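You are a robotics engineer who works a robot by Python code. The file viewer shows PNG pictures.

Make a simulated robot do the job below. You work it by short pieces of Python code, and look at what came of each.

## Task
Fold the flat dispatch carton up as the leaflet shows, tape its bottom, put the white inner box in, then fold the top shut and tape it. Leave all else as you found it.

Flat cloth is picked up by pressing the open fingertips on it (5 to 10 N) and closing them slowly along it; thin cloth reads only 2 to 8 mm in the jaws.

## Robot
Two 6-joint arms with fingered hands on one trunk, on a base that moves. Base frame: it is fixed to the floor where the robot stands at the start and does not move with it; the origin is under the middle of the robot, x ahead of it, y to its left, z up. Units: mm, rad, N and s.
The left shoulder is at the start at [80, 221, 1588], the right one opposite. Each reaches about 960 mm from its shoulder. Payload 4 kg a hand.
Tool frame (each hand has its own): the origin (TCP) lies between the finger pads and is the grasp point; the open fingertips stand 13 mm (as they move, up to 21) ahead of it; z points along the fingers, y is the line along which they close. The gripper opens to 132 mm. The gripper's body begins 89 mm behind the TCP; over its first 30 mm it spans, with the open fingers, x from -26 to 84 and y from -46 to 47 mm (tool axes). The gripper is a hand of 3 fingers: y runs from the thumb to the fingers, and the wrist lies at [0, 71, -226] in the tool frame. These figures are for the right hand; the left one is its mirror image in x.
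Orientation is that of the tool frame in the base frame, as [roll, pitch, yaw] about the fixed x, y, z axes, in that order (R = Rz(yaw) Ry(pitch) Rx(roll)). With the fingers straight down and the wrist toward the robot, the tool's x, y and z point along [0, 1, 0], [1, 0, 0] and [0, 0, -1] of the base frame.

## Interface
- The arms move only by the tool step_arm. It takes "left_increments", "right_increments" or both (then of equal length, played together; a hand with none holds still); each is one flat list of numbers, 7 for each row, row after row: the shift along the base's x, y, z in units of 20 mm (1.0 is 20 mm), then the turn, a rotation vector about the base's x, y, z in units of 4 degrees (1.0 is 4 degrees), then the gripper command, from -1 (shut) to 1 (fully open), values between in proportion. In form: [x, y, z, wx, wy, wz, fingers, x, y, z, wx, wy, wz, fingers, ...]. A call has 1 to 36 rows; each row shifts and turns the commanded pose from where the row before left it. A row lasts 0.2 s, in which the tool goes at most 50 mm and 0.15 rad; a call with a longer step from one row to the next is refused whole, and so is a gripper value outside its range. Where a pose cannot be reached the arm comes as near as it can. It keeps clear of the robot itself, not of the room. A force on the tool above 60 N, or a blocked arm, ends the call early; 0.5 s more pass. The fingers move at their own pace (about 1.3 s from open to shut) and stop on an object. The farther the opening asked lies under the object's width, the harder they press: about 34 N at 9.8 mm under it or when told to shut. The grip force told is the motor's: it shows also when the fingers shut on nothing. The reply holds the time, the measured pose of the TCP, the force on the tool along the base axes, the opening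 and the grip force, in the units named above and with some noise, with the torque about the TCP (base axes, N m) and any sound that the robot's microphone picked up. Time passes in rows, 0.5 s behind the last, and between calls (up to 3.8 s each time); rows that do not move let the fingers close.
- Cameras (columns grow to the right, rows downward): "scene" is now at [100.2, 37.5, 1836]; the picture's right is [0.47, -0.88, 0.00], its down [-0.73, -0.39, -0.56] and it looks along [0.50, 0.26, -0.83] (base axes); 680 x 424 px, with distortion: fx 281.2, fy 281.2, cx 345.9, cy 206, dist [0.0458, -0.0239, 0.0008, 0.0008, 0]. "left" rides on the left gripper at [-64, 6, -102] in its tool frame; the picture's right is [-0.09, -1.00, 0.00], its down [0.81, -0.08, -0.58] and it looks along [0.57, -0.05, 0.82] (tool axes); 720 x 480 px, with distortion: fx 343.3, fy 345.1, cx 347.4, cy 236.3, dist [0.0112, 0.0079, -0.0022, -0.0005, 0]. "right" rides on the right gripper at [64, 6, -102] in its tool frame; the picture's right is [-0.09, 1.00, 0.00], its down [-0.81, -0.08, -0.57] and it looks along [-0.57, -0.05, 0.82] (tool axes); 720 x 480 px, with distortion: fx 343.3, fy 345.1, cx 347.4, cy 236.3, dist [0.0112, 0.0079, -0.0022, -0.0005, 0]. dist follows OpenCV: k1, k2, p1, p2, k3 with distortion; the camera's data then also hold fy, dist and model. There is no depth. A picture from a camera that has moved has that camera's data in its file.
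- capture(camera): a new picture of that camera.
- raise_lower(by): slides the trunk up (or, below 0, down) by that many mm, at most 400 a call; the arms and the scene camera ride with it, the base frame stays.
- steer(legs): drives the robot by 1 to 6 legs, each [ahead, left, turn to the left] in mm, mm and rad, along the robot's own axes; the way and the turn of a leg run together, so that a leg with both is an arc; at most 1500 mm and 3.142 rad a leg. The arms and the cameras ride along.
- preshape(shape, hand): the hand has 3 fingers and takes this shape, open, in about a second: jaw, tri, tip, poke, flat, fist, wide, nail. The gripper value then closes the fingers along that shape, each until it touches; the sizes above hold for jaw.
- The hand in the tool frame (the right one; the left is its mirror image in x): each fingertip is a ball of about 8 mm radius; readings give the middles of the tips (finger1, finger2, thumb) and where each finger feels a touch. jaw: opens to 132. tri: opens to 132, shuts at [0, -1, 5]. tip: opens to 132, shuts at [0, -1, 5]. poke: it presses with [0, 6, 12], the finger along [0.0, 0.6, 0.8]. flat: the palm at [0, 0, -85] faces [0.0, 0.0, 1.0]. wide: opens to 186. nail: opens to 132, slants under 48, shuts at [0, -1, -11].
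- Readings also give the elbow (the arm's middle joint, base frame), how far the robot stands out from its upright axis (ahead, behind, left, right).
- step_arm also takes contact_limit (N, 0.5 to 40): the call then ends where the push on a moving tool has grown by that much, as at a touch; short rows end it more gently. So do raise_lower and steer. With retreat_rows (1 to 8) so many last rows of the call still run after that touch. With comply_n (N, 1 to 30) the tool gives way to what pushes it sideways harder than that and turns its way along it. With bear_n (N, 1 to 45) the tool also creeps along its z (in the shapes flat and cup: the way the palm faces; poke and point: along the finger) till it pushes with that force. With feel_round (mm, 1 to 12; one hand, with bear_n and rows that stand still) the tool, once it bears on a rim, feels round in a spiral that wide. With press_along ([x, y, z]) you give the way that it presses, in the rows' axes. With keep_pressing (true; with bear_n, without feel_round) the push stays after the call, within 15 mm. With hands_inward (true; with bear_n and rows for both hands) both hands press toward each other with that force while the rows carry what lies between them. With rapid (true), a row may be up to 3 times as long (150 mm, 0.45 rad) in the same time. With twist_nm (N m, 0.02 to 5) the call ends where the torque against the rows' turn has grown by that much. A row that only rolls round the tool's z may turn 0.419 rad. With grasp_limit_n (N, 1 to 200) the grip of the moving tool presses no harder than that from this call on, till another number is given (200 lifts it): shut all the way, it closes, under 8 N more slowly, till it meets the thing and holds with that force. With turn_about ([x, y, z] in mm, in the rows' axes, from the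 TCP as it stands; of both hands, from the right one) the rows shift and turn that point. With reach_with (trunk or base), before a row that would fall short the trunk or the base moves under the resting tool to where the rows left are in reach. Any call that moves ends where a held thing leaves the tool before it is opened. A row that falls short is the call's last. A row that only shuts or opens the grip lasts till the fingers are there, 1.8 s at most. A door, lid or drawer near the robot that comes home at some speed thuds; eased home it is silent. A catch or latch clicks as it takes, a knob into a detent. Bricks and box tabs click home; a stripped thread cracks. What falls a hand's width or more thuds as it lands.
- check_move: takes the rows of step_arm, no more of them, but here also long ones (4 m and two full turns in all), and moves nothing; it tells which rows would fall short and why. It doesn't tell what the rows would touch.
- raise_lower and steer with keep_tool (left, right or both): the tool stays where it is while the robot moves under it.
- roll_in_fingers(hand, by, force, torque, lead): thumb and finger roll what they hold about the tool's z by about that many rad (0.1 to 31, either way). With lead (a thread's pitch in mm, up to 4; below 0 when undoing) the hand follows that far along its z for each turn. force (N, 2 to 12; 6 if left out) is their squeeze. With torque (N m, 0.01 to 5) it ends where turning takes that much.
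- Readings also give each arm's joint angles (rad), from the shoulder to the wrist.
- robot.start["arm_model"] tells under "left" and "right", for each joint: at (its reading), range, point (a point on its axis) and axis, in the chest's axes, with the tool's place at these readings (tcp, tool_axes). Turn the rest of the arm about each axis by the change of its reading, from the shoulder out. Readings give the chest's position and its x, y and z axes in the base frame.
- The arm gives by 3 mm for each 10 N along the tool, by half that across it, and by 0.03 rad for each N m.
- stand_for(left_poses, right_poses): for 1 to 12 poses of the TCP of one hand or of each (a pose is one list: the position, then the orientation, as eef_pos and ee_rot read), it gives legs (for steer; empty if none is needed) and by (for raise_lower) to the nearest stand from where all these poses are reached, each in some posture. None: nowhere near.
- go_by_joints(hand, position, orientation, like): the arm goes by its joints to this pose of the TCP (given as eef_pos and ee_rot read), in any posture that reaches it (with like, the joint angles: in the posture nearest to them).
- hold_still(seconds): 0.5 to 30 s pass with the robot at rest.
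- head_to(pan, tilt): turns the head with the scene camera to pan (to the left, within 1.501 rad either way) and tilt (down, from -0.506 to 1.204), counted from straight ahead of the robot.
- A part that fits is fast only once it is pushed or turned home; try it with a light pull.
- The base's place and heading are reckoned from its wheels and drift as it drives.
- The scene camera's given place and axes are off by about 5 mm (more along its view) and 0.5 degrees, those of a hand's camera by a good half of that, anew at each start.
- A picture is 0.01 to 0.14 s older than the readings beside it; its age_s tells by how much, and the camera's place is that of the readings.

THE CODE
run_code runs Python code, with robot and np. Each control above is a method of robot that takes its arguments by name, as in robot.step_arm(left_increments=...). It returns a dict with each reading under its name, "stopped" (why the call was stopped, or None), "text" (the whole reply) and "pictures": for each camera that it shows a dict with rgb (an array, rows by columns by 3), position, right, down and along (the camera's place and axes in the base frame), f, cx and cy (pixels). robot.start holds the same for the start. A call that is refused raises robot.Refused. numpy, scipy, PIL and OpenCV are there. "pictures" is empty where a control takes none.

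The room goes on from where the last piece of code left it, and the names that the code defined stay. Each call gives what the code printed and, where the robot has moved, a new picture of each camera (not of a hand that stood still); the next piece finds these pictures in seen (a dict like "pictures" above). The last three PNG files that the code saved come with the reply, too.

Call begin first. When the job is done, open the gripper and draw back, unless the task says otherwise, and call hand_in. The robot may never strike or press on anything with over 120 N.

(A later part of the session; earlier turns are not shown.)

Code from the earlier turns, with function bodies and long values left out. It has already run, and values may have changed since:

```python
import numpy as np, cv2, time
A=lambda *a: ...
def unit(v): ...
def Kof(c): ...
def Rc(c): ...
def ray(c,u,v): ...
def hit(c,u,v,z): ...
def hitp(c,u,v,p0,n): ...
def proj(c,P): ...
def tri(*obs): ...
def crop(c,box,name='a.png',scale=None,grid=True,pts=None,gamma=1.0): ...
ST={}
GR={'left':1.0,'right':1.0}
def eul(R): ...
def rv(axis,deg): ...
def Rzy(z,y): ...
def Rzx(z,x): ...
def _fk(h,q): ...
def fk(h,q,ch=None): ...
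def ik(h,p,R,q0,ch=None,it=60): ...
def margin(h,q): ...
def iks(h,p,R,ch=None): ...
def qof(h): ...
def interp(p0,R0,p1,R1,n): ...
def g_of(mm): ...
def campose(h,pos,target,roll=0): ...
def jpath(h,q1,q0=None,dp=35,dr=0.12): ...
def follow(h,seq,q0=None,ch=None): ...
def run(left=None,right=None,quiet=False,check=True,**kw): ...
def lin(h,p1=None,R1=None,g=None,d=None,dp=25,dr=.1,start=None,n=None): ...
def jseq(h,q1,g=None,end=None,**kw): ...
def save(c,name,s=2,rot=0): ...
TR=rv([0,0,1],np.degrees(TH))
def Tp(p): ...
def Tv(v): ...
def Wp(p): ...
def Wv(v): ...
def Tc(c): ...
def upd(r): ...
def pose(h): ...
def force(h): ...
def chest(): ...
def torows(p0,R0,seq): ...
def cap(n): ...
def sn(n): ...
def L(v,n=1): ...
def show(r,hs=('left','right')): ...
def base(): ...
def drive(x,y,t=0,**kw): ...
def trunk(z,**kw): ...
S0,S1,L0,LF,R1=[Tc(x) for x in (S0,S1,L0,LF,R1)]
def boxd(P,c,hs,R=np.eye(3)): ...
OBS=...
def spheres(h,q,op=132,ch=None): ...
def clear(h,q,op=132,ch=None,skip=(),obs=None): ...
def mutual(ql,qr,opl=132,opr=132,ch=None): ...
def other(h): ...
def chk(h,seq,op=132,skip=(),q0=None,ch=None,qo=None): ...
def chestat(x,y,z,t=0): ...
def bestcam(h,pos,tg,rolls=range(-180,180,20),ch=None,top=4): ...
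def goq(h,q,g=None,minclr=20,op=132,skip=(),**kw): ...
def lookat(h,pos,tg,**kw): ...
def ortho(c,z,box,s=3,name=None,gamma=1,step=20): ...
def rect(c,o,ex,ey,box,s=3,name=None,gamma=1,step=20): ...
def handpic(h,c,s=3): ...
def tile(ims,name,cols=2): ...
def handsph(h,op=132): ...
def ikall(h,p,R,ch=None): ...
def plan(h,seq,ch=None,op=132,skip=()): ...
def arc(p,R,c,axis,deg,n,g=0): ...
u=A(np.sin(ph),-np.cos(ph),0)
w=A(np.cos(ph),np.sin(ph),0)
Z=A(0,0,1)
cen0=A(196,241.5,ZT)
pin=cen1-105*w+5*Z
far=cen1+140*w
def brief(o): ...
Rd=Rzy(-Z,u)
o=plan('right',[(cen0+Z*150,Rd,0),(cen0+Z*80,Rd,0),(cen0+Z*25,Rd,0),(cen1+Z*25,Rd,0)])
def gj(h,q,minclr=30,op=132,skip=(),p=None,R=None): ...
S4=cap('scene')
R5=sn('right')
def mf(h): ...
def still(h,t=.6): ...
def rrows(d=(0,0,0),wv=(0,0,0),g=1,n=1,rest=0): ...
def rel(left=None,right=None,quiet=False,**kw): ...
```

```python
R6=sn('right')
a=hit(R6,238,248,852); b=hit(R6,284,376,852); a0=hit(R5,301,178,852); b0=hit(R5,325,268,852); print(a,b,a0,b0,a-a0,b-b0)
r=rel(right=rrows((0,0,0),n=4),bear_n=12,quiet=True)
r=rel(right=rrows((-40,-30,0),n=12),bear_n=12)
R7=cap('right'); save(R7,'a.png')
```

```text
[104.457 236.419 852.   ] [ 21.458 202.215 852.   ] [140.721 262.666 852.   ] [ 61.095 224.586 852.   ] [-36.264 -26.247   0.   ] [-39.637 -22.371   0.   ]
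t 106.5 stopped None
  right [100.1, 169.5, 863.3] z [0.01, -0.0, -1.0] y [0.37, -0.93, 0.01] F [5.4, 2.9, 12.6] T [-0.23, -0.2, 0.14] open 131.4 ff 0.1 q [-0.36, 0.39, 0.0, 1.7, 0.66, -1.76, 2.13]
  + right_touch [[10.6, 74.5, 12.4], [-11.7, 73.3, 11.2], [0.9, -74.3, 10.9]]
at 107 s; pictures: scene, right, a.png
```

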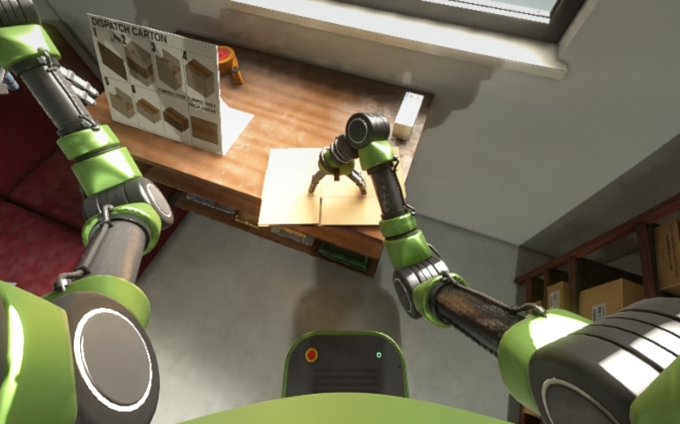

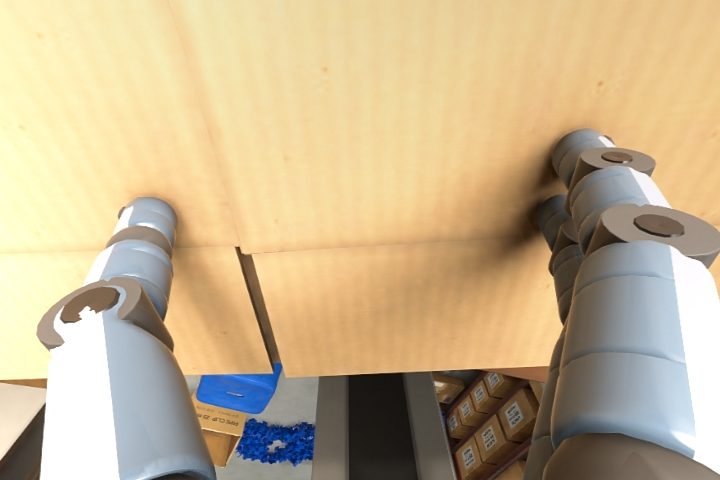

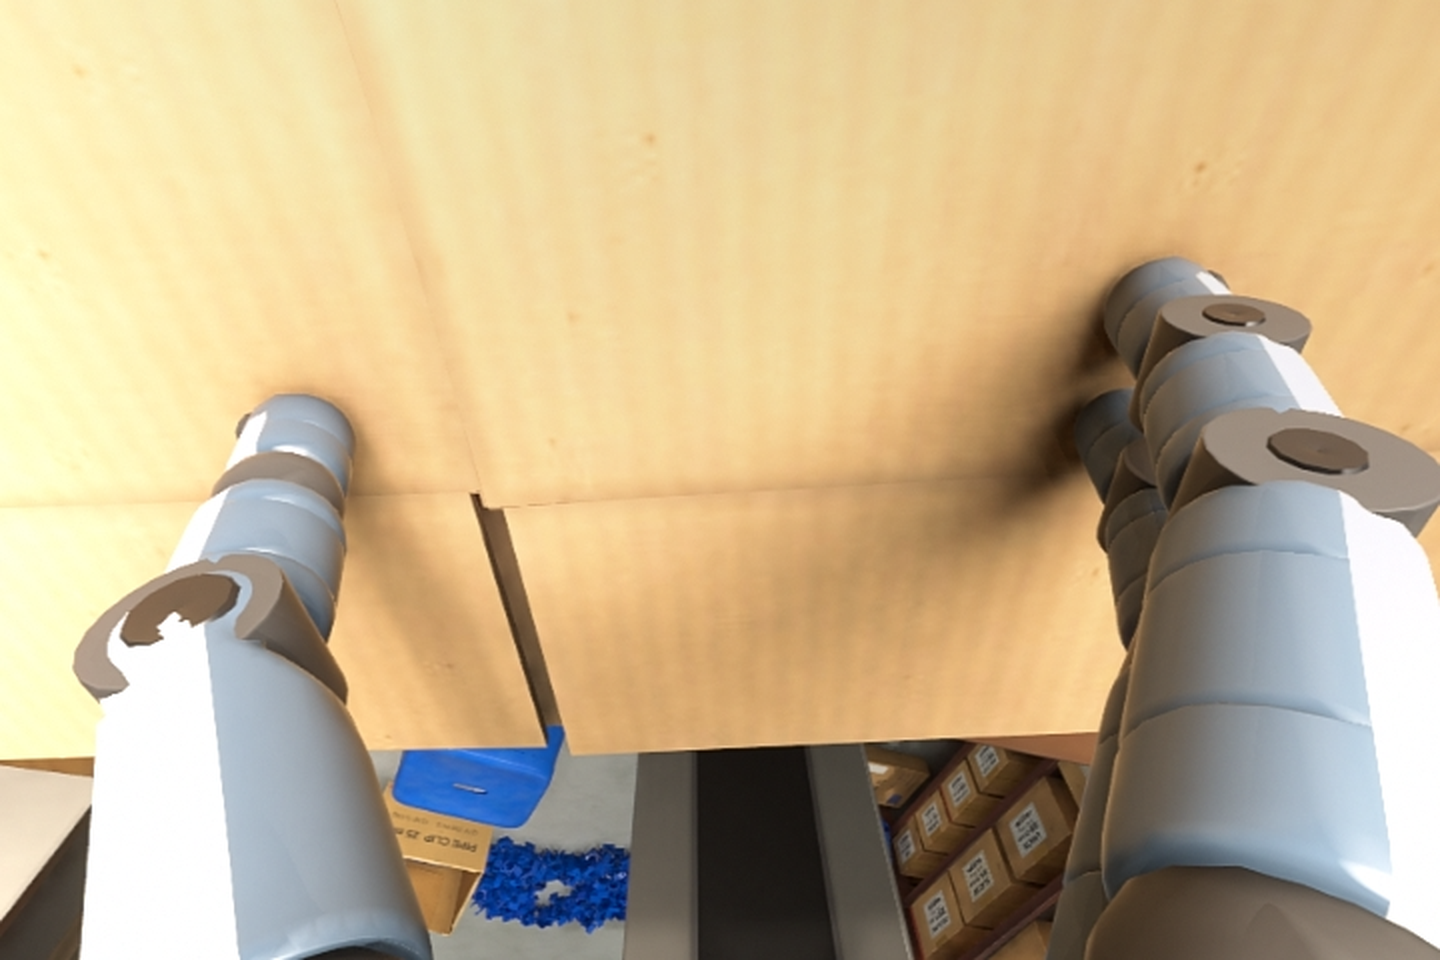

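```python
r=rel(right=rrows((-53,-36,0),n=14),bear_n=12)
r=rel(right=rrows((0,0,12),n=4),quiet=True)
s=lin('right',(150,120,1020),Rd); print(chk('right',s)); run(right=s); still('right')
R8=cap('right'); ortho(R8,850,(-160,300,-120,440),2,'a.png')
```

```text
t 109.8 stopped None
  right [47.1, 133.1, 863.8] z [0.01, -0.0, -1.0] y [0.37, -0.93, 0.01] F [4.4, 3.9, 11.2] T [-0.16, -0.14, 0.11] open 130.7 ff 0.0 q [-0.37, 0.23, 0.0, 1.92, 0.66, -1.81, 2.19]
  + right_touch [[11.1, 74.7, 10.9], [-12.5, 75.2, 10.9], [-0.1, -74.4, 11.6]]
{'err': np.float64(18.0), 'mar': 0.0, 'clr': (41, 'table', 8), 'mut': (303, 24, 10), 'q': [-0.22, 0.65, 0.0, 1.77, 0.81, -2.01, 2.3]}
Traceback (most recent call last):
  File "code35", line 4, in <module>
    s=lin('right',(150,120,1020),Rd); print(chk('right',s)); run(right=s); still('right')
                                                             ~~~^^^^^^^^^
Exception: right unreachable [(5, np.float64(7.1), np.float64(0.031), [-0.25, 0.54, 0.0, 1.83, 0.78, -2.01, 2.28]), (6, np.float64(12.9), np.float64(0.057), [-0.24, 0.6, 0.0, 1.8, 0.79, -2.01, 2.29]), (7, np.float64(18.0), np.float64(0.079), [-0.22, 0.65, 0.0, 1.77, 0.81, -2.01, 2.3])]
at 111 s; pictures: scene, right
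```

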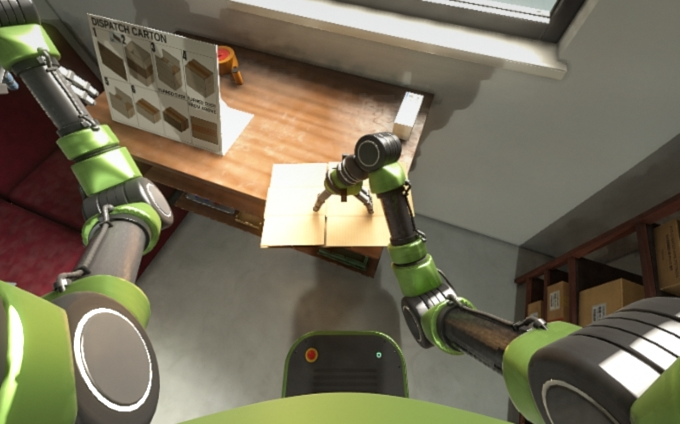

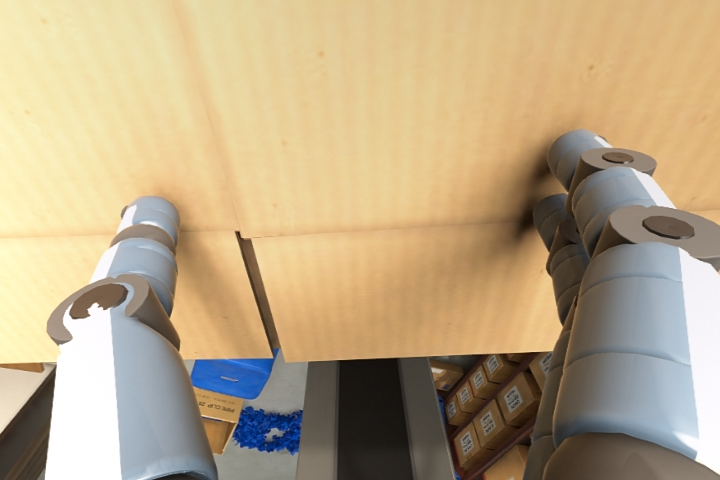

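```python
p,R=campose('right',(70,130,1200),(70,135,850),-21)
s=lin('right',d=(0,0,50)); s+=lin('right',p,R,start=s[-1]); print(chk('right',s)); run(right=s); still('right')
R8=cap('right'); ortho(R8,850,(-160,300,-120,440),2,'a.png')
for bx,by,cz,t in ((-560,-102,1280,.37),(-600,-20,1280,.37),(-640,60,1280,.37),(-600,130,1300,0),(-600,60,1280,.18)):
  ch=chestat(bx,by,cz,t)
  s=[(pin-w*70,Rzy(w,-Z),0)]+arc(pin,Rzy(w,-Z),far,-u,90,10)
  print(bx,by,cz,t,[(d['mar'],d['sing'],d['q0'],d['q1']) for d in plan('left',s,ch,10)])
```

```text
{'err': np.float64(0.0), 'mar': 0.04, 'clr': (47, 'table', 8), 'mut': (268, 24, 9), 'q': [-0.44, 0.4, 0.0, 2.37, 0.48, -1.97, 2.05]}
t 113.5 stopped None
  right [77.8, 132.7, 1076.6] z [0.54, 0.21, -0.81] y [0.42, -0.91, 0.05] F [0.5, 0.7, -0.1] T [0.03, -0.02, 0.03] open 132.0 ff 0.0 q [-0.44, 0.39, 0.0, 2.39, 0.47, -1.96, 2.05]
-560 -102 1280 0.37 [(0.14, 0.62, [-0.82, -0.17, 0.0, 1.45, -2.51, -1.25, -0.84], [-0.31, 1.31, 0.0, 0.63, -0.21, -1.27, -2.84])]
-600 -20 1280 0.37 []
-640 60 1280 0.37 []
-600 130 1300 0 [(0.31, 1.13, [-1.01, 0.2, 0.0, 0.97, -2.28, -1.69, -1.14], [-0.26, 1.16, 0.0, 0.87, -0.39, -1.45, -2.58]), (0.11, 1.13, [-1.01, 0.2, 0.0, 0.97, 0.86, 1.7, 2.0], [-0.26, 1.16, 0.0, 0.87, 2.75, 1.45, 0.56])]
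-600 60 1280 0.18 [(0.34, 0.97, [-1.02, 0.09, 0.0, 1.17, -2.34, -1.51, -1.1], [-0.34, 1.33, 0.0, 0.57, -0.35, -1.3, -2.62]), (0.07, 0.97, [-1.02, 0.09, 0.0, 1.17, 0.8, 1.51, 2.04], [-0.34, 1.33, 0.0, 0.57, 2.79, 1.3, 0.52])]
at 114 s; pictures: scene, right, a.png
```

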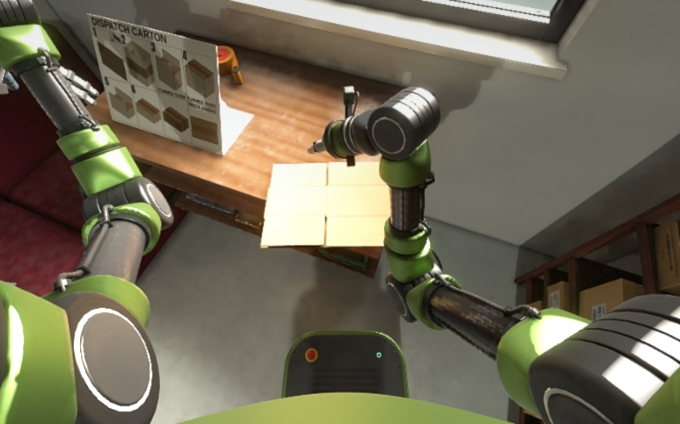

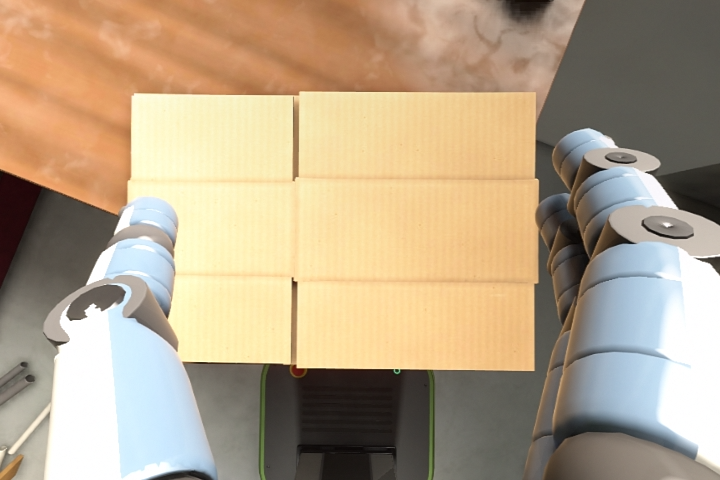

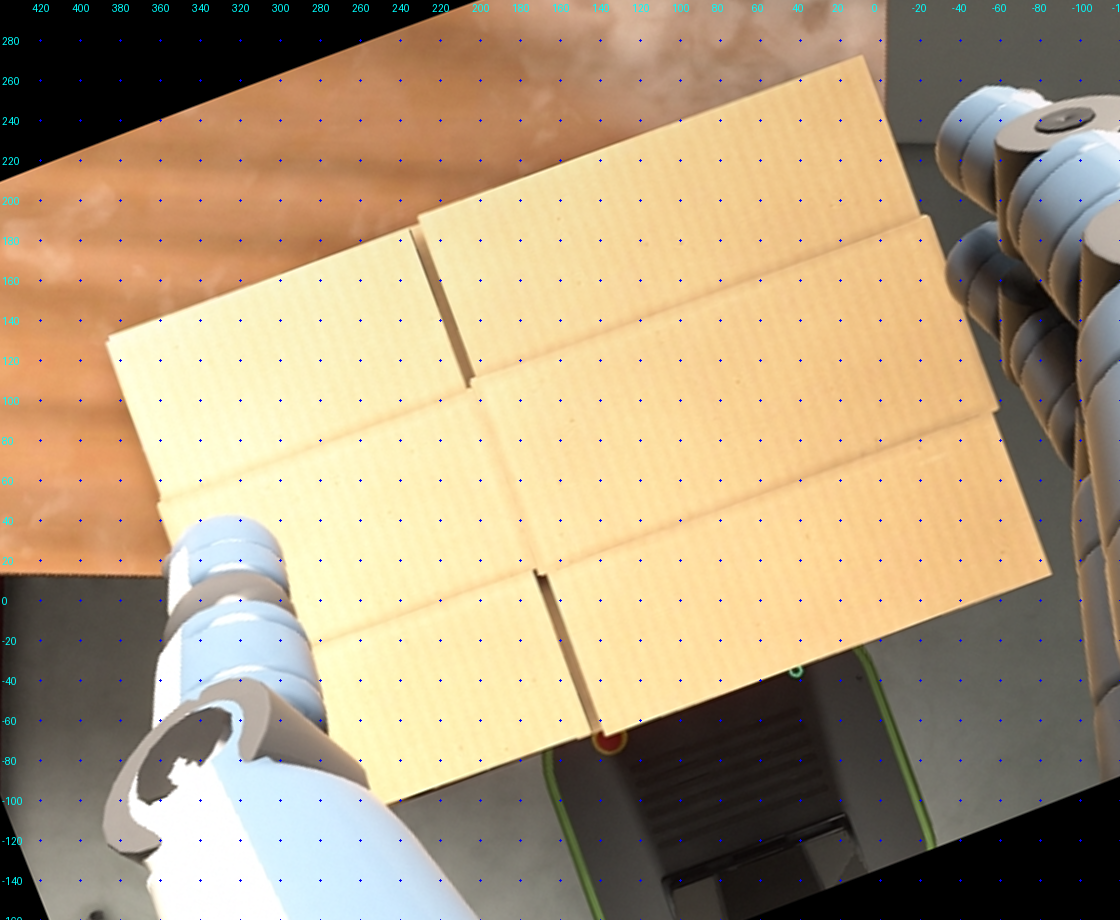

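```python
ZT=838.; OBS['table']=((312,556,ZT-20),(306,564,20),np.eye(3)); OBS['white']=((450,50,872),(85,32,36),np.eye(3))
ph=np.radians(19.7); u=A(np.sin(ph),-np.cos(ph),0); w=A(np.cos(ph),np.sin(ph),0)
cen1=A(73,151.5,ZT); pin=cen1-100*w+7*Z; far=cen1+138*w
drive(-600,60,.18)
gj('right',[0.6,0.45,0,1.6,-1.6,1.3,0.3])
Rp=Rzy(w,-Z)
s=[(pin-w*90,Rp,0)]+arc(pin,Rp,far,-u,90,10)
o=plan('left',s,None,10); print(o)
OBS['carton']=(cen1+Z*7,(140,208,7),rv(Z,19.7))
print(chk('left',jseq('left',A(o[0]['q0']))))
```

```text
base (array([-597.863,   61.617]), 0.18200000000000005) None
gj (241, 'table', 4) (273, 24, 9)
Traceback (most recent call last):
  File "code37", line 6, in <module>
    gj('right',[0.6,0.45,0,1.6,-1.6,1.3,0.3])
    ~~^^^^^^^^^^^^^^^^^^^^^^^^^^^^^^^^^^^^^^^
  File "code31", line 9, in gj
    r=upd(robot.go_by_joints(hand=h,position=Wp(p).tolist(),orientation=eul(TR@R),like=q.tolist())); show(r,(h,)); return r
          ~~~~~~~~~~~~~~~~~~^^^^^^^^^^^^^^^^^^^^^^^^^^^^^^^^^^^^^^^^^^^^^^^^^^^^^^^^^^^^^^^^^^^^^^
Refused: it found no way there; nothing moved
at 117 s; pictures: scene, right, left
```

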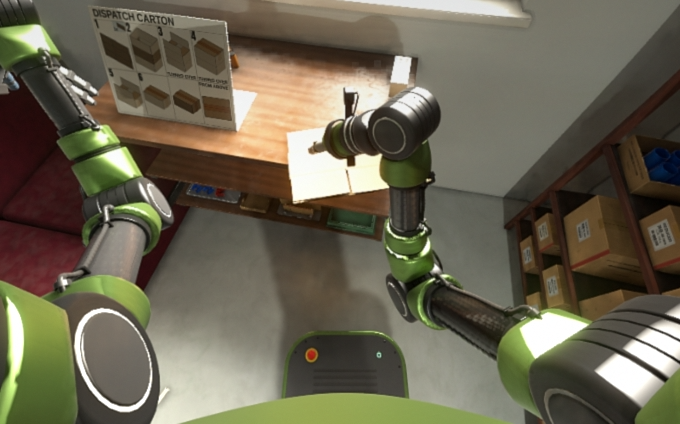

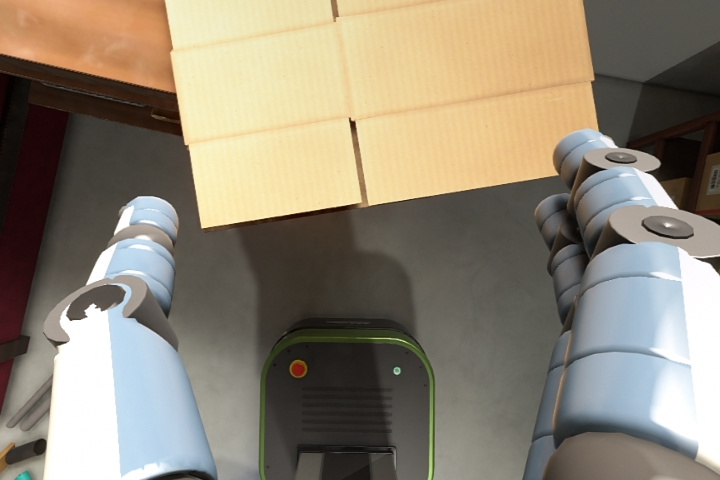

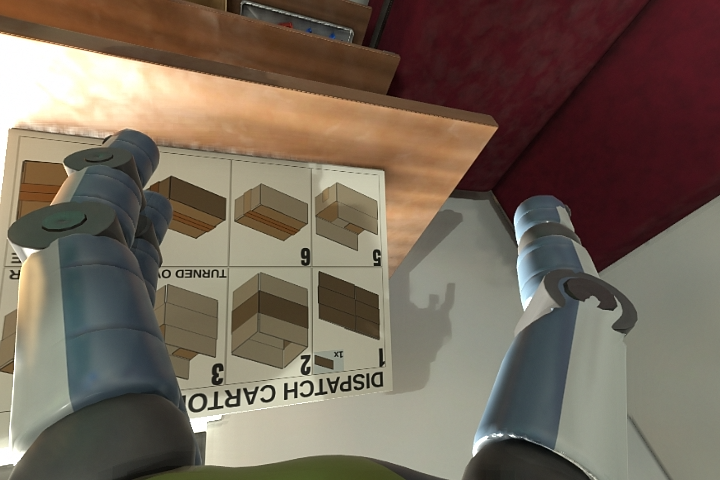

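```python
def gj(h,q,minclr=30,op=132,skip=(),p=None,R=None,minmut=25):
    q=A(q); q0=qof(h)
    Q=[q0+(q-q0)*t for t in np.linspace(0,1,37)]
    c=min(clear(h,x,op,None,skip) for x in Q); qo=qof(other(h))
    m=min(mutual(x,qo,op,ST['right_opening']) if h=='left' else mutual(qo,x,ST['left_opening'],op) for x in Q); print('gj',c,m)
    assert c[0]>=minclr and m[0]>=minmut
    P=A([fk(h,x)[0] for x in Q]); i=0
    while i<36:
        for j in range(36,i,-1):
            if j<36 and abs(Q[j][5])<.25 and j>i+1: continue
            d=P[j]-P[i]; t=np.clip((P[i:j+1]-P[i])@d/max(d@d,1e-6),0,1); dev=np.linalg.norm(P[i:j+1]-P[i]-np.outer(t,d),axis=1).max()
            if dev<90 and P[i:j+1,2].min()>min(P[i,2],P[j,2])-30: break
        pp,RR,_=fk(h,Q[j])
        if j==36 and p is not None: pp,RR=p,R
        r=upd(robot.go_by_joints(hand=h,position=Wp(pp).tolist(),orientation=eul(TR@RR),like=Q[j].tolist())); i=j
        if r['stopped'] or np.abs(qof(h)-Q[j]).max()>.6: print('off plan'); break
    show(r,(h,)); return r
gj('right',[0.6,0.45,0,1.6,-1.6,1.3,0.3])
Rp=Rzy(w,-Z)
s=[(pin-w*90,Rp,0)]+arc(pin,Rp,far,-u,90,10)
o=plan('left',s,None,10); print(o)
OBS['carton']=(cen1+Z*7,(140,208,7),rv(Z,19.7))
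print(chk('left',jseq('left',A(o[0]['q0']))))
```

```text
gj (240, 'table', 4) (273, 24, 9)
Traceback (most recent call last):
  File "code38", line 19, in <module>
    gj('right',[0.6,0.45,0,1.6,-1.6,1.3,0.3])
    ~~^^^^^^^^^^^^^^^^^^^^^^^^^^^^^^^^^^^^^^^
  File "code38", line 16, in gj
    r=upd(robot.go_by_joints(hand=h,position=Wp(pp).tolist(),orientation=eul(TR@RR),like=Q[j].tolist())); i=j
          ~~~~~~~~~~~~~~~~~~^^^^^^^^^^^^^^^^^^^^^^^^^^^^^^^^^^^^^^^^^^^^^^^^^^^^^^^^^^^^^^^^^^^^^^^^^^^
Refused: it found no way there; nothing moved
at 119 s; pictures: scene, right
```

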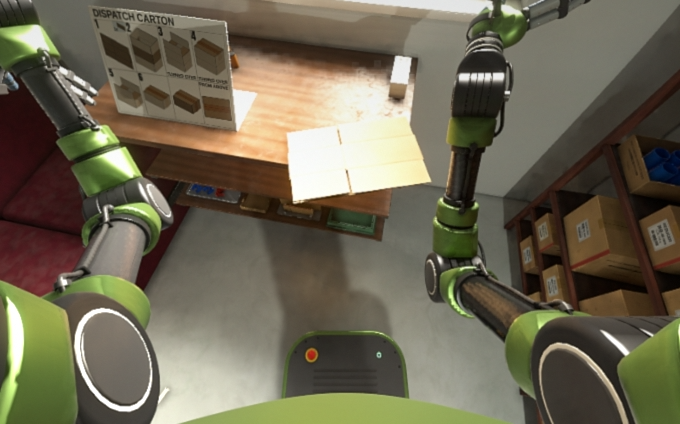

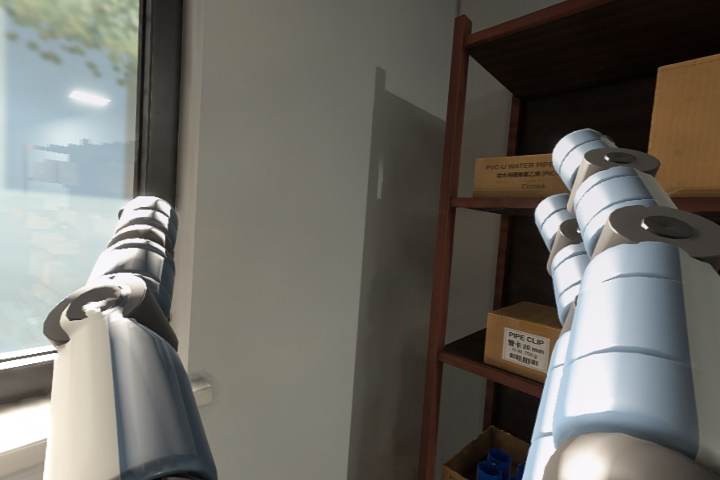

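```python
show(ST,('right',)) if False else None
print(qof('right'),pose('right')); qt=A([0.6,0.45,0,1.6,-1.6,1.3,0.3]); print(fk('right',qt)[:2])
s=jseq('right',qt); print([L(x[0],0) for x in s]); print(chk('right',s))
r=robot.check_move(right_increments=torows(*pose('right'),s)); print(r['text'])
print('shelf', hit(S1,490,268,0), hit(S1,440,160,0))
```

```text
[ 0.002  0.408  0.     2.079 -0.374 -0.613  1.307] (array([ 126.852, -153.509, 1319.2  ]), array([[-0.262, -0.753,  0.603],
       [ 0.492, -0.642, -0.588],
       [ 0.83 ,  0.143,  0.539]]))
(array([  58.345, -131.008, 1099.94 ]), array([[ 0.193, -0.981, -0.016],
       [-0.029, -0.022,  0.999],
       [-0.981, -0.193, -0.033]]))
[[121.0, -163.0, 1333.0], [115.0, -171.0, 1346.0], [108.0, -176.0, 1357.0], [101.0, -179.0, 1367.0], [94.0, -180.0, 1376.0], [87.0, -179.0, 1383.0], [81.0, -176.0, 1388.0], [75.0, -171.0, 1391.0], [71.0, -165.0, 1392.0], [67.0, -158.0, 1390.0], [64.0, -150.0, 1386.0], [63.0, -142.0, 1380.0], [62.0, -134.0, 1371.0], [62.0, -126.0, 1361.0], [63.0, -118.0, 1347.0], [64.0, -112.0, 1332.0], [66.0, -106.0, 1314.0], [68.0, -102.0, 1295.0], [69.0, -100.0, 1274.0], [71.0, -99.0, 1251.0], [71.0, -100.0, 1228.0], [71.0, -102.0, 1203.0], [70.0, -107.0, 1178.0], [68.0, -113.0, 1152.0], [64.0, -121.0, 1126.0], [58.0, -131.0, 1100.0]]
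{'err': np.float64(0.1), 'mar': 0.52, 'clr': (256, 'table', 0), 'mut': (378, 25, 25), 'q': [0.6, 0.45, 0.0, 1.6, -1.6, 1.3, 0.3]}
every row is in reach
right fingertips at the last pose, as now bent (base frame): [[609.0, -114.0, 1074.0], [604.0, -114.0, 1097.0], [743.0, -62.0, 1114.0]]
shelf [-508.029 -793.438    0.   ] [ 302.308 -861.258    0.   ]
at 119 s; pictures: scene
```

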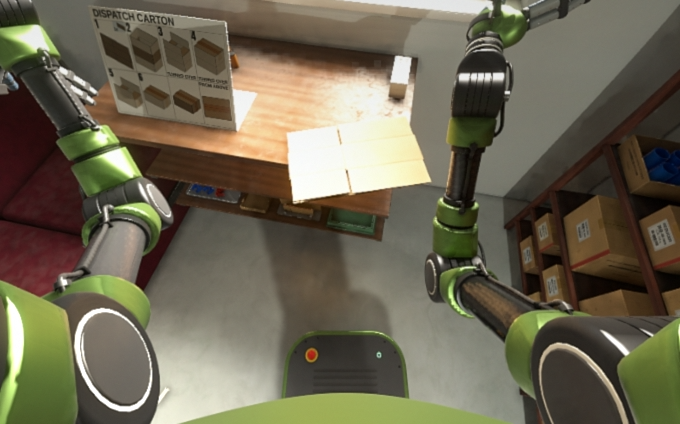

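```python
OBS['shelf']=((0,-1000,1000),(2000,230,1000),np.eye(3))
goq('right',qt)
Rp=Rzy(w,-Z)
s=[(pin-w*90,Rp,0)]+arc(pin,Rp,far,-u,90,10)
o=plan('left',s,None,10); print(o)
OBS['carton']=(cen1+Z*7,(140,208,7),rv(Z,19.7))
print(qof('left')); sq=jseq('left',A(o[0]['q0'])); print(chk('left',sq)); print([L(x[0],0) for x in sq])
```

```text
{'err': np.float64(0.1), 'mar': 0.52, 'clr': (256, 'table', 0), 'mut': (378, 25, 25), 'q': [0.6, 0.45, 0.0, 1.6, -1.6, 1.3, 0.3]}
t 125.6 stopped None
  right [59.7, -132.1, 1100.0] z [-0.02, 1.0, -0.03] y [-0.98, -0.02, -0.19] F [0.9, -0.2, 0.4] T [-0.01, -0.02, 0.02] open 132.0 ff 0.2 q [0.61, 0.45, 0.0, 1.61, -1.6, 1.31, 0.31]
[{'mar': 0.33, 'sing': 0.91, 'jump': 0.59, 'q0': [-1.03, 0.04, 0.0, 1.21, -2.35, -1.5, -1.08], 'q1': [-0.34, 1.34, 0.0, 0.51, -0.33, -1.24, -2.63], 'clr': (9, 'table', 0)}, {'mar': 0.05, 'sing': 0.91, 'jump': 0.59, 'q0': [-1.03, 0.04, 0.0, 1.21, 0.79, 1.5, 2.06], 'q1': [-0.34, 1.34, 0.0, 0.51, 2.81, 1.24, 0.51], 'clr': (9, 'table', 0)}]
[ 0.55   0.883  0.     1.557 -0.606 -1.625 -2.325]
{'err': np.float64(0.0), 'mar': 0.4, 'clr': (-17, 'carton', 1), 'mut': (185, 19, 24), 'q': [-1.03, 0.04, 0.0, 1.21, -2.35, -1.5, -1.08]}
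[[-81.0, 775.0, 1100.0], [-65.0, 754.0, 1081.0], [-51.0, 732.0, 1062.0], [-39.0, 709.0, 1044.0], [-28.0, 685.0, 1027.0], [-19.0, 662.0, 1011.0], [-11.0, 638.0, 996.0], [-4.0, 613.0, 982.0], [1.0, 589.0, 968.0], [5.0, 565.0, 956.0], [8.0, 540.0, 945.0], [10.0, 515.0, 935.0], [12.0, 491.0, 926.0], [12.0, 466.0, 917.0], [11.0, 441.0, 910.0], [10.0, 415.0, 903.0], [7.0, 389.0, 897.0], [4.0, 363.0, 892.0], [-0.0, 337.0, 887.0], [-6.0, 310.0, 882.0], [-12.0, 283.0, 878.0], [-20.0, 255.0, 874.0], [-30.0, 227.0, 870.0], [-41.0, 199.0, 865.0], [-55.0, 170.0, 861.0], [-70.0, 142.0, 856.0], [-87.0, 115.0, 850.0], [-107.0, 87.0, 844.0]]
at 126 s; pictures: scene, right
```

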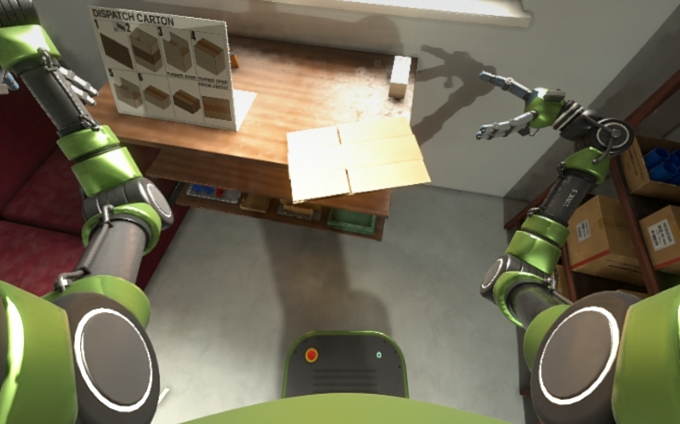

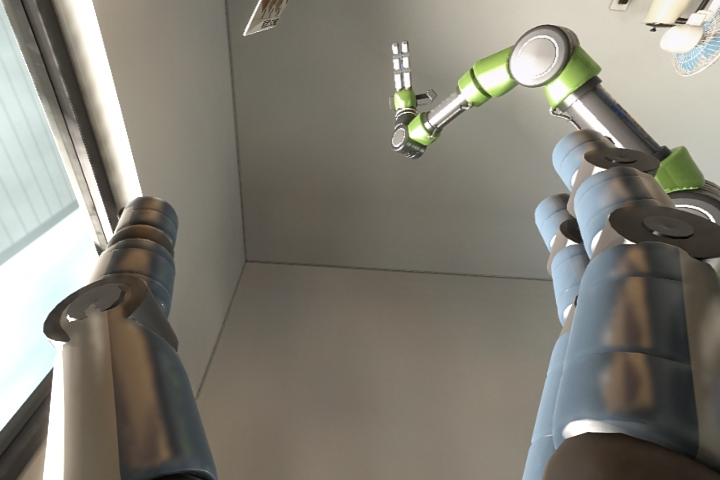

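```python
q0=A(o[0]['q0']); qa,e,_=ik('left',pin-w*130+Z*170,Rp,q0); print(qa,e,margin('left',qa))
goq('left',qa,g=g_of(70),minclr=30)
s=lin('left',pin-w*130,Rp); s+=lin('left',pin-w*75,Rp,start=s[-1]); c=chk('left',s,70); print(c)
assert c['clr'][0]>15 and c['err']<1
run(left=s); still('left'); L1=cap('left'); save(L1,'a.png')
```

```text
[-1.134 -0.071  0.     1.842 -2.244 -1.233 -1.549] 0.04409377276896203 0.6178804853771904
{'err': np.float64(0.0), 'mar': 0.41, 'clr': (66, 'carton', 4), 'mut': (118, 19, 24), 'q': [-1.13, -0.07, 0.0, 1.84, -2.24, -1.23, -1.55]}
t 131.6 stopped None
  left [-142.3, 71.4, 1016.3] z [0.94, 0.33, -0.0] y [-0.0, 0.0, -1.0] F [0.2, 0.5, 0.1] T [-0.03, 0.0, -0.01] open 70.4 ff 0.0 q [-1.14, -0.06, 0.0, 1.84, -2.24, -1.23, -1.56]
{'err': np.float64(0.0), 'mar': 0.44, 'clr': (38, 'carton', 0), 'mut': (123, 19, 24), 'q': [-0.99, 0.06, 0.0, 1.19, -2.36, -1.48, -1.05]}
t 134.8 stopped None
  left [-93.3, 94.4, 843.3] z [0.94, 0.34, 0.0] y [0.0, -0.0, -1.0] F [0.3, 0.7, 0.1] T [0.0, 0.01, -0.01] open 70.4 ff 0.0 q [-1.0, 0.06, 0.0, 1.18, -2.36, -1.5, -1.06]
at 135 s; pictures: scene, left, a.png
```

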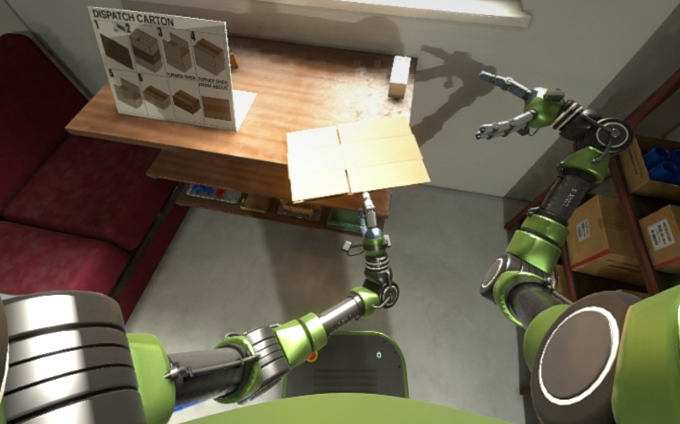

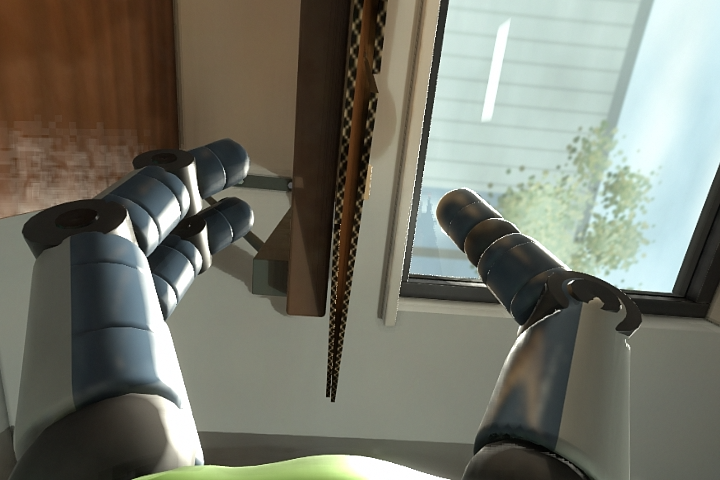

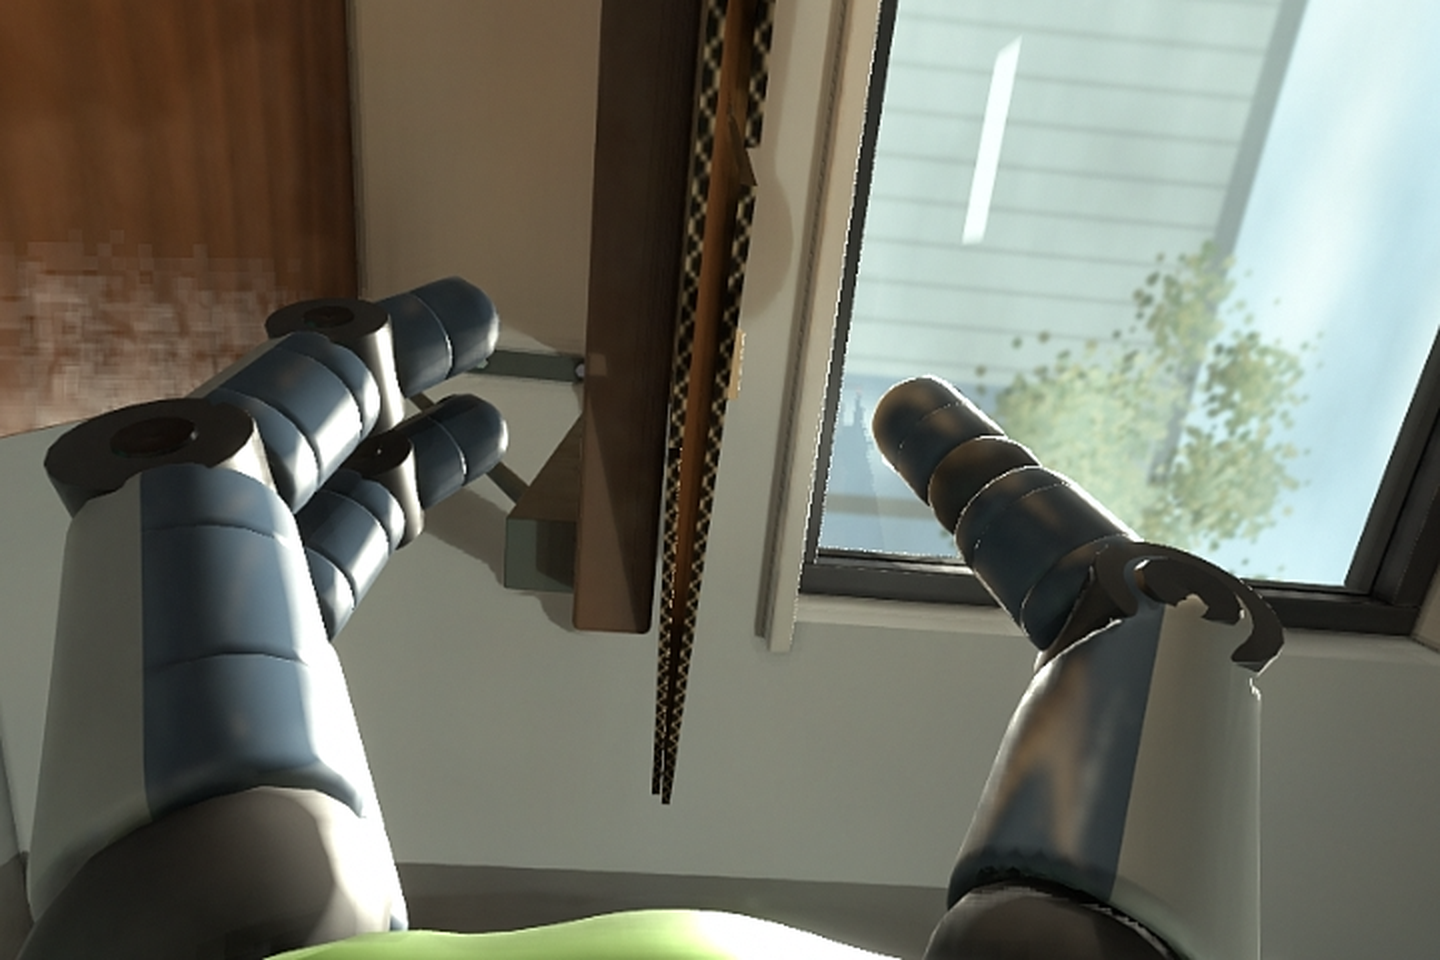

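```python
e0_=cen1-138*w
a=hitp(L1,376,92,e0_,w); print('slot edge',a,(a-cen1)@u); a=hitp(L1,334,402,e0_,w); print('corner',a,(a-cen1)@u)
print('table corner',hitp(L1,325,316,(8,0,0),(1,0,0)), hitp(L1,288,315,(8,0,0),(1,0,0)))
pin=cen1-103*w+7.5*Z
r=run(left=lin('left',pin,Rp,dp=8),contact_limit=4)
r=rel(left=rrows(g=g_of(24),n=2),quiet=True)
r=rel(left=rrows(g=-1,n=3,rest=2),grasp_limit_n=14); print(ST['left_fingertips'])
```

```text
slot edge [-69.203 139.279 849.887] -36.43041840333053
corner [  4.548 -66.702 849.859] 182.3556522267299
table corner [  8.      1.68  838.058] [  8.      0.646 812.2  ]
t 138.9 stopped None
  left [-23.6, 117.1, 844.3] z [0.94, 0.34, -0.0] y [-0.0, 0.0, -1.0] F [-0.5, 0.3, 0.5] T [0.02, 0.02, 0.02] open 70.4 ff 0.1 q [-0.84, 0.16, 0.0, 1.07, -2.42, -1.39, -0.94]
t 142.8 stopped None
  left [-22.1, 117.3, 847.3] z [0.94, 0.34, -0.0] y [-0.01, 0.0, -1.0] F [1.1, 0.7, 2.1] T [-0.02, 0.01, 0.04] open 8.0 ff 13.7 q [-0.84, 0.16, 0.0, 1.07, -2.43, -1.39, -0.94]
  + left_mean force [0.44, 0.28, 1.38]
  + left_touch [[-11.4, 3.4, 5.1], [11.1, 3.8, 4.7], [-0.7, -6.0, 3.6]]
  + right_mean force [0.2, -0.15, -0.14]
[[-12.2, 10.2, 4.4], [11.3, 10.7, 6.0], [0.4, -12.5, 2.6]]
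at 143 s; pictures: scene, left
```

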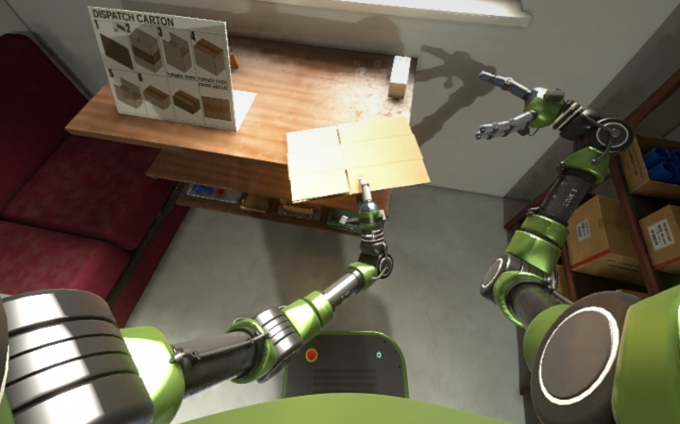

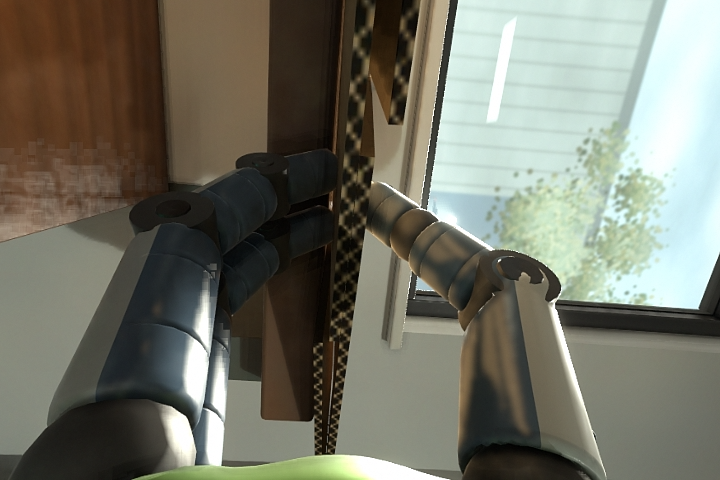

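```python
OBS.pop('carton')
r=rel(left=rrows(g=-1,n=2),grasp_limit_n=24,quiet=True)
p,R=pose('left'); s=arc(p,R,far,-u,35,16,-1)[1:]
r=run(left=s); print(ST['left_fingertips'])
S=cap('scene'); crop(S,(250,60,470,260),'a.png')
```

```text
t 147.2 stopped None
  left [22.4, 132.5, 981.4] z [0.77, 0.28, -0.58] y [-0.54, -0.19, -0.82] F [-0.5, 0.2, -1.1] T [-0.04, 0.04, 0.0] open 7.9 ff 23.7 q [-0.75, 0.21, 0.0, 1.84, -1.32, -0.95, -2.1]
  + left_touch [[-12.7, 3.5, 5.2], [11.1, 4.5, 4.7], [0.0, -6.2, 3.4]]
[[-12.3, 10.2, 5.1], [12.5, 9.2, 4.4], [0.3, -10.6, 2.8]]
at 147 s; pictures: scene, left, a.png
```

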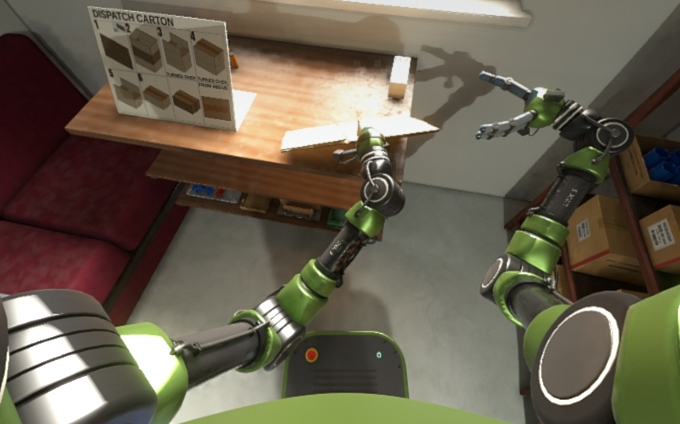

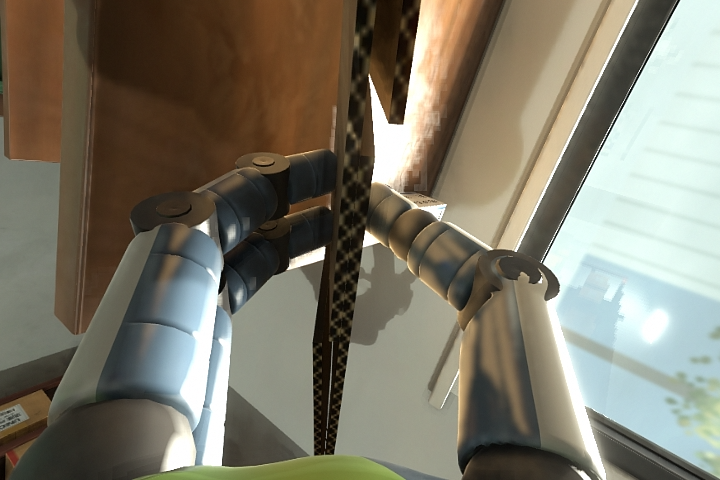

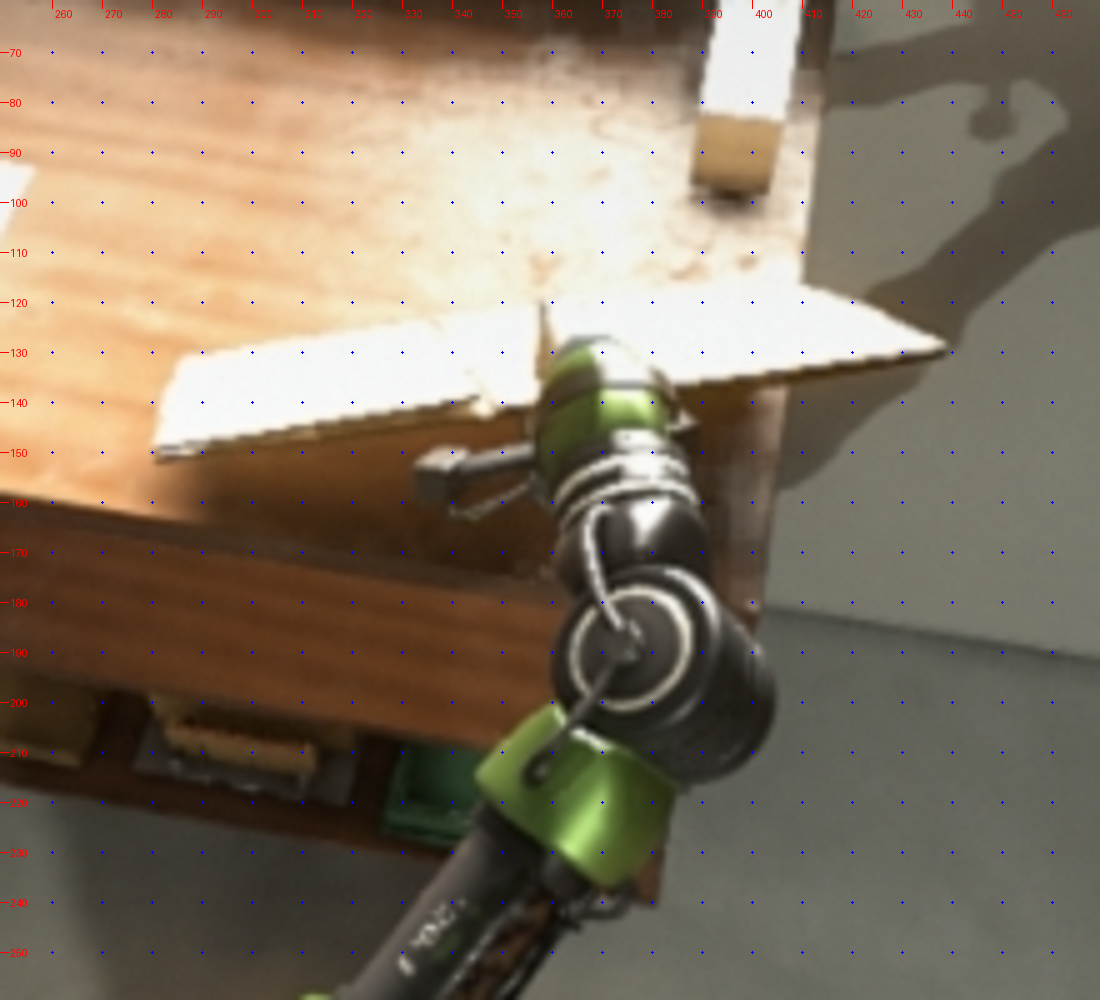

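```python
p,R=pose('left'); s=arc(p,R,far,-u,55,24,-1)[1:]
s+=lin('left',d=(0,0,6),start=s[-1]); print(chk('left',s,10))
r=run(left=s); print(still('left',1))
chB=chestat(-400,-40,1290,.344); print(chk('left',[(*pose('left'),0)],10,ch=chB), fk('right',qof('right'),chB)[0])
S=cap('scene'); crop(S,(250,0,470,200),'a.png')
```

```text
{'err': np.float64(0.1), 'mar': 0.32, 'clr': (128, 'table', 0), 'mut': (180, 19, 4), 'q': [-0.34, 1.38, 0.0, 0.45, -0.33, -1.22, -2.63]}
t 153.5 stopped None
  left [210.3, 200.1, 1083.7] z [0.0, -0.0, -1.0] y [-0.94, -0.34, -0.0] F [-0.3, 0.3, -1.5] T [0.01, -0.0, -0.01] open 7.9 ff 24.1 q [-0.34, 1.31, 0.0, 0.6, -0.33, -1.29, -2.65]
  + left_touch [[-11.9, 4.1, 4.5], [11.1, 4.0, 4.6], [0.6, -6.4, 2.7]]
[-0.16  -0.058 -0.86 ]
{'err': np.float64(0.0), 'mar': 0.1, 'clr': (183, 'table', 24), 'mut': (291, 2, 4), 'q': [-0.38, 0.82, 0.0, 1.65, -0.24, -1.81, -2.91]} [ 278.514 -124.328 1102.995]
at 155 s; pictures: scene, left, a.png
```

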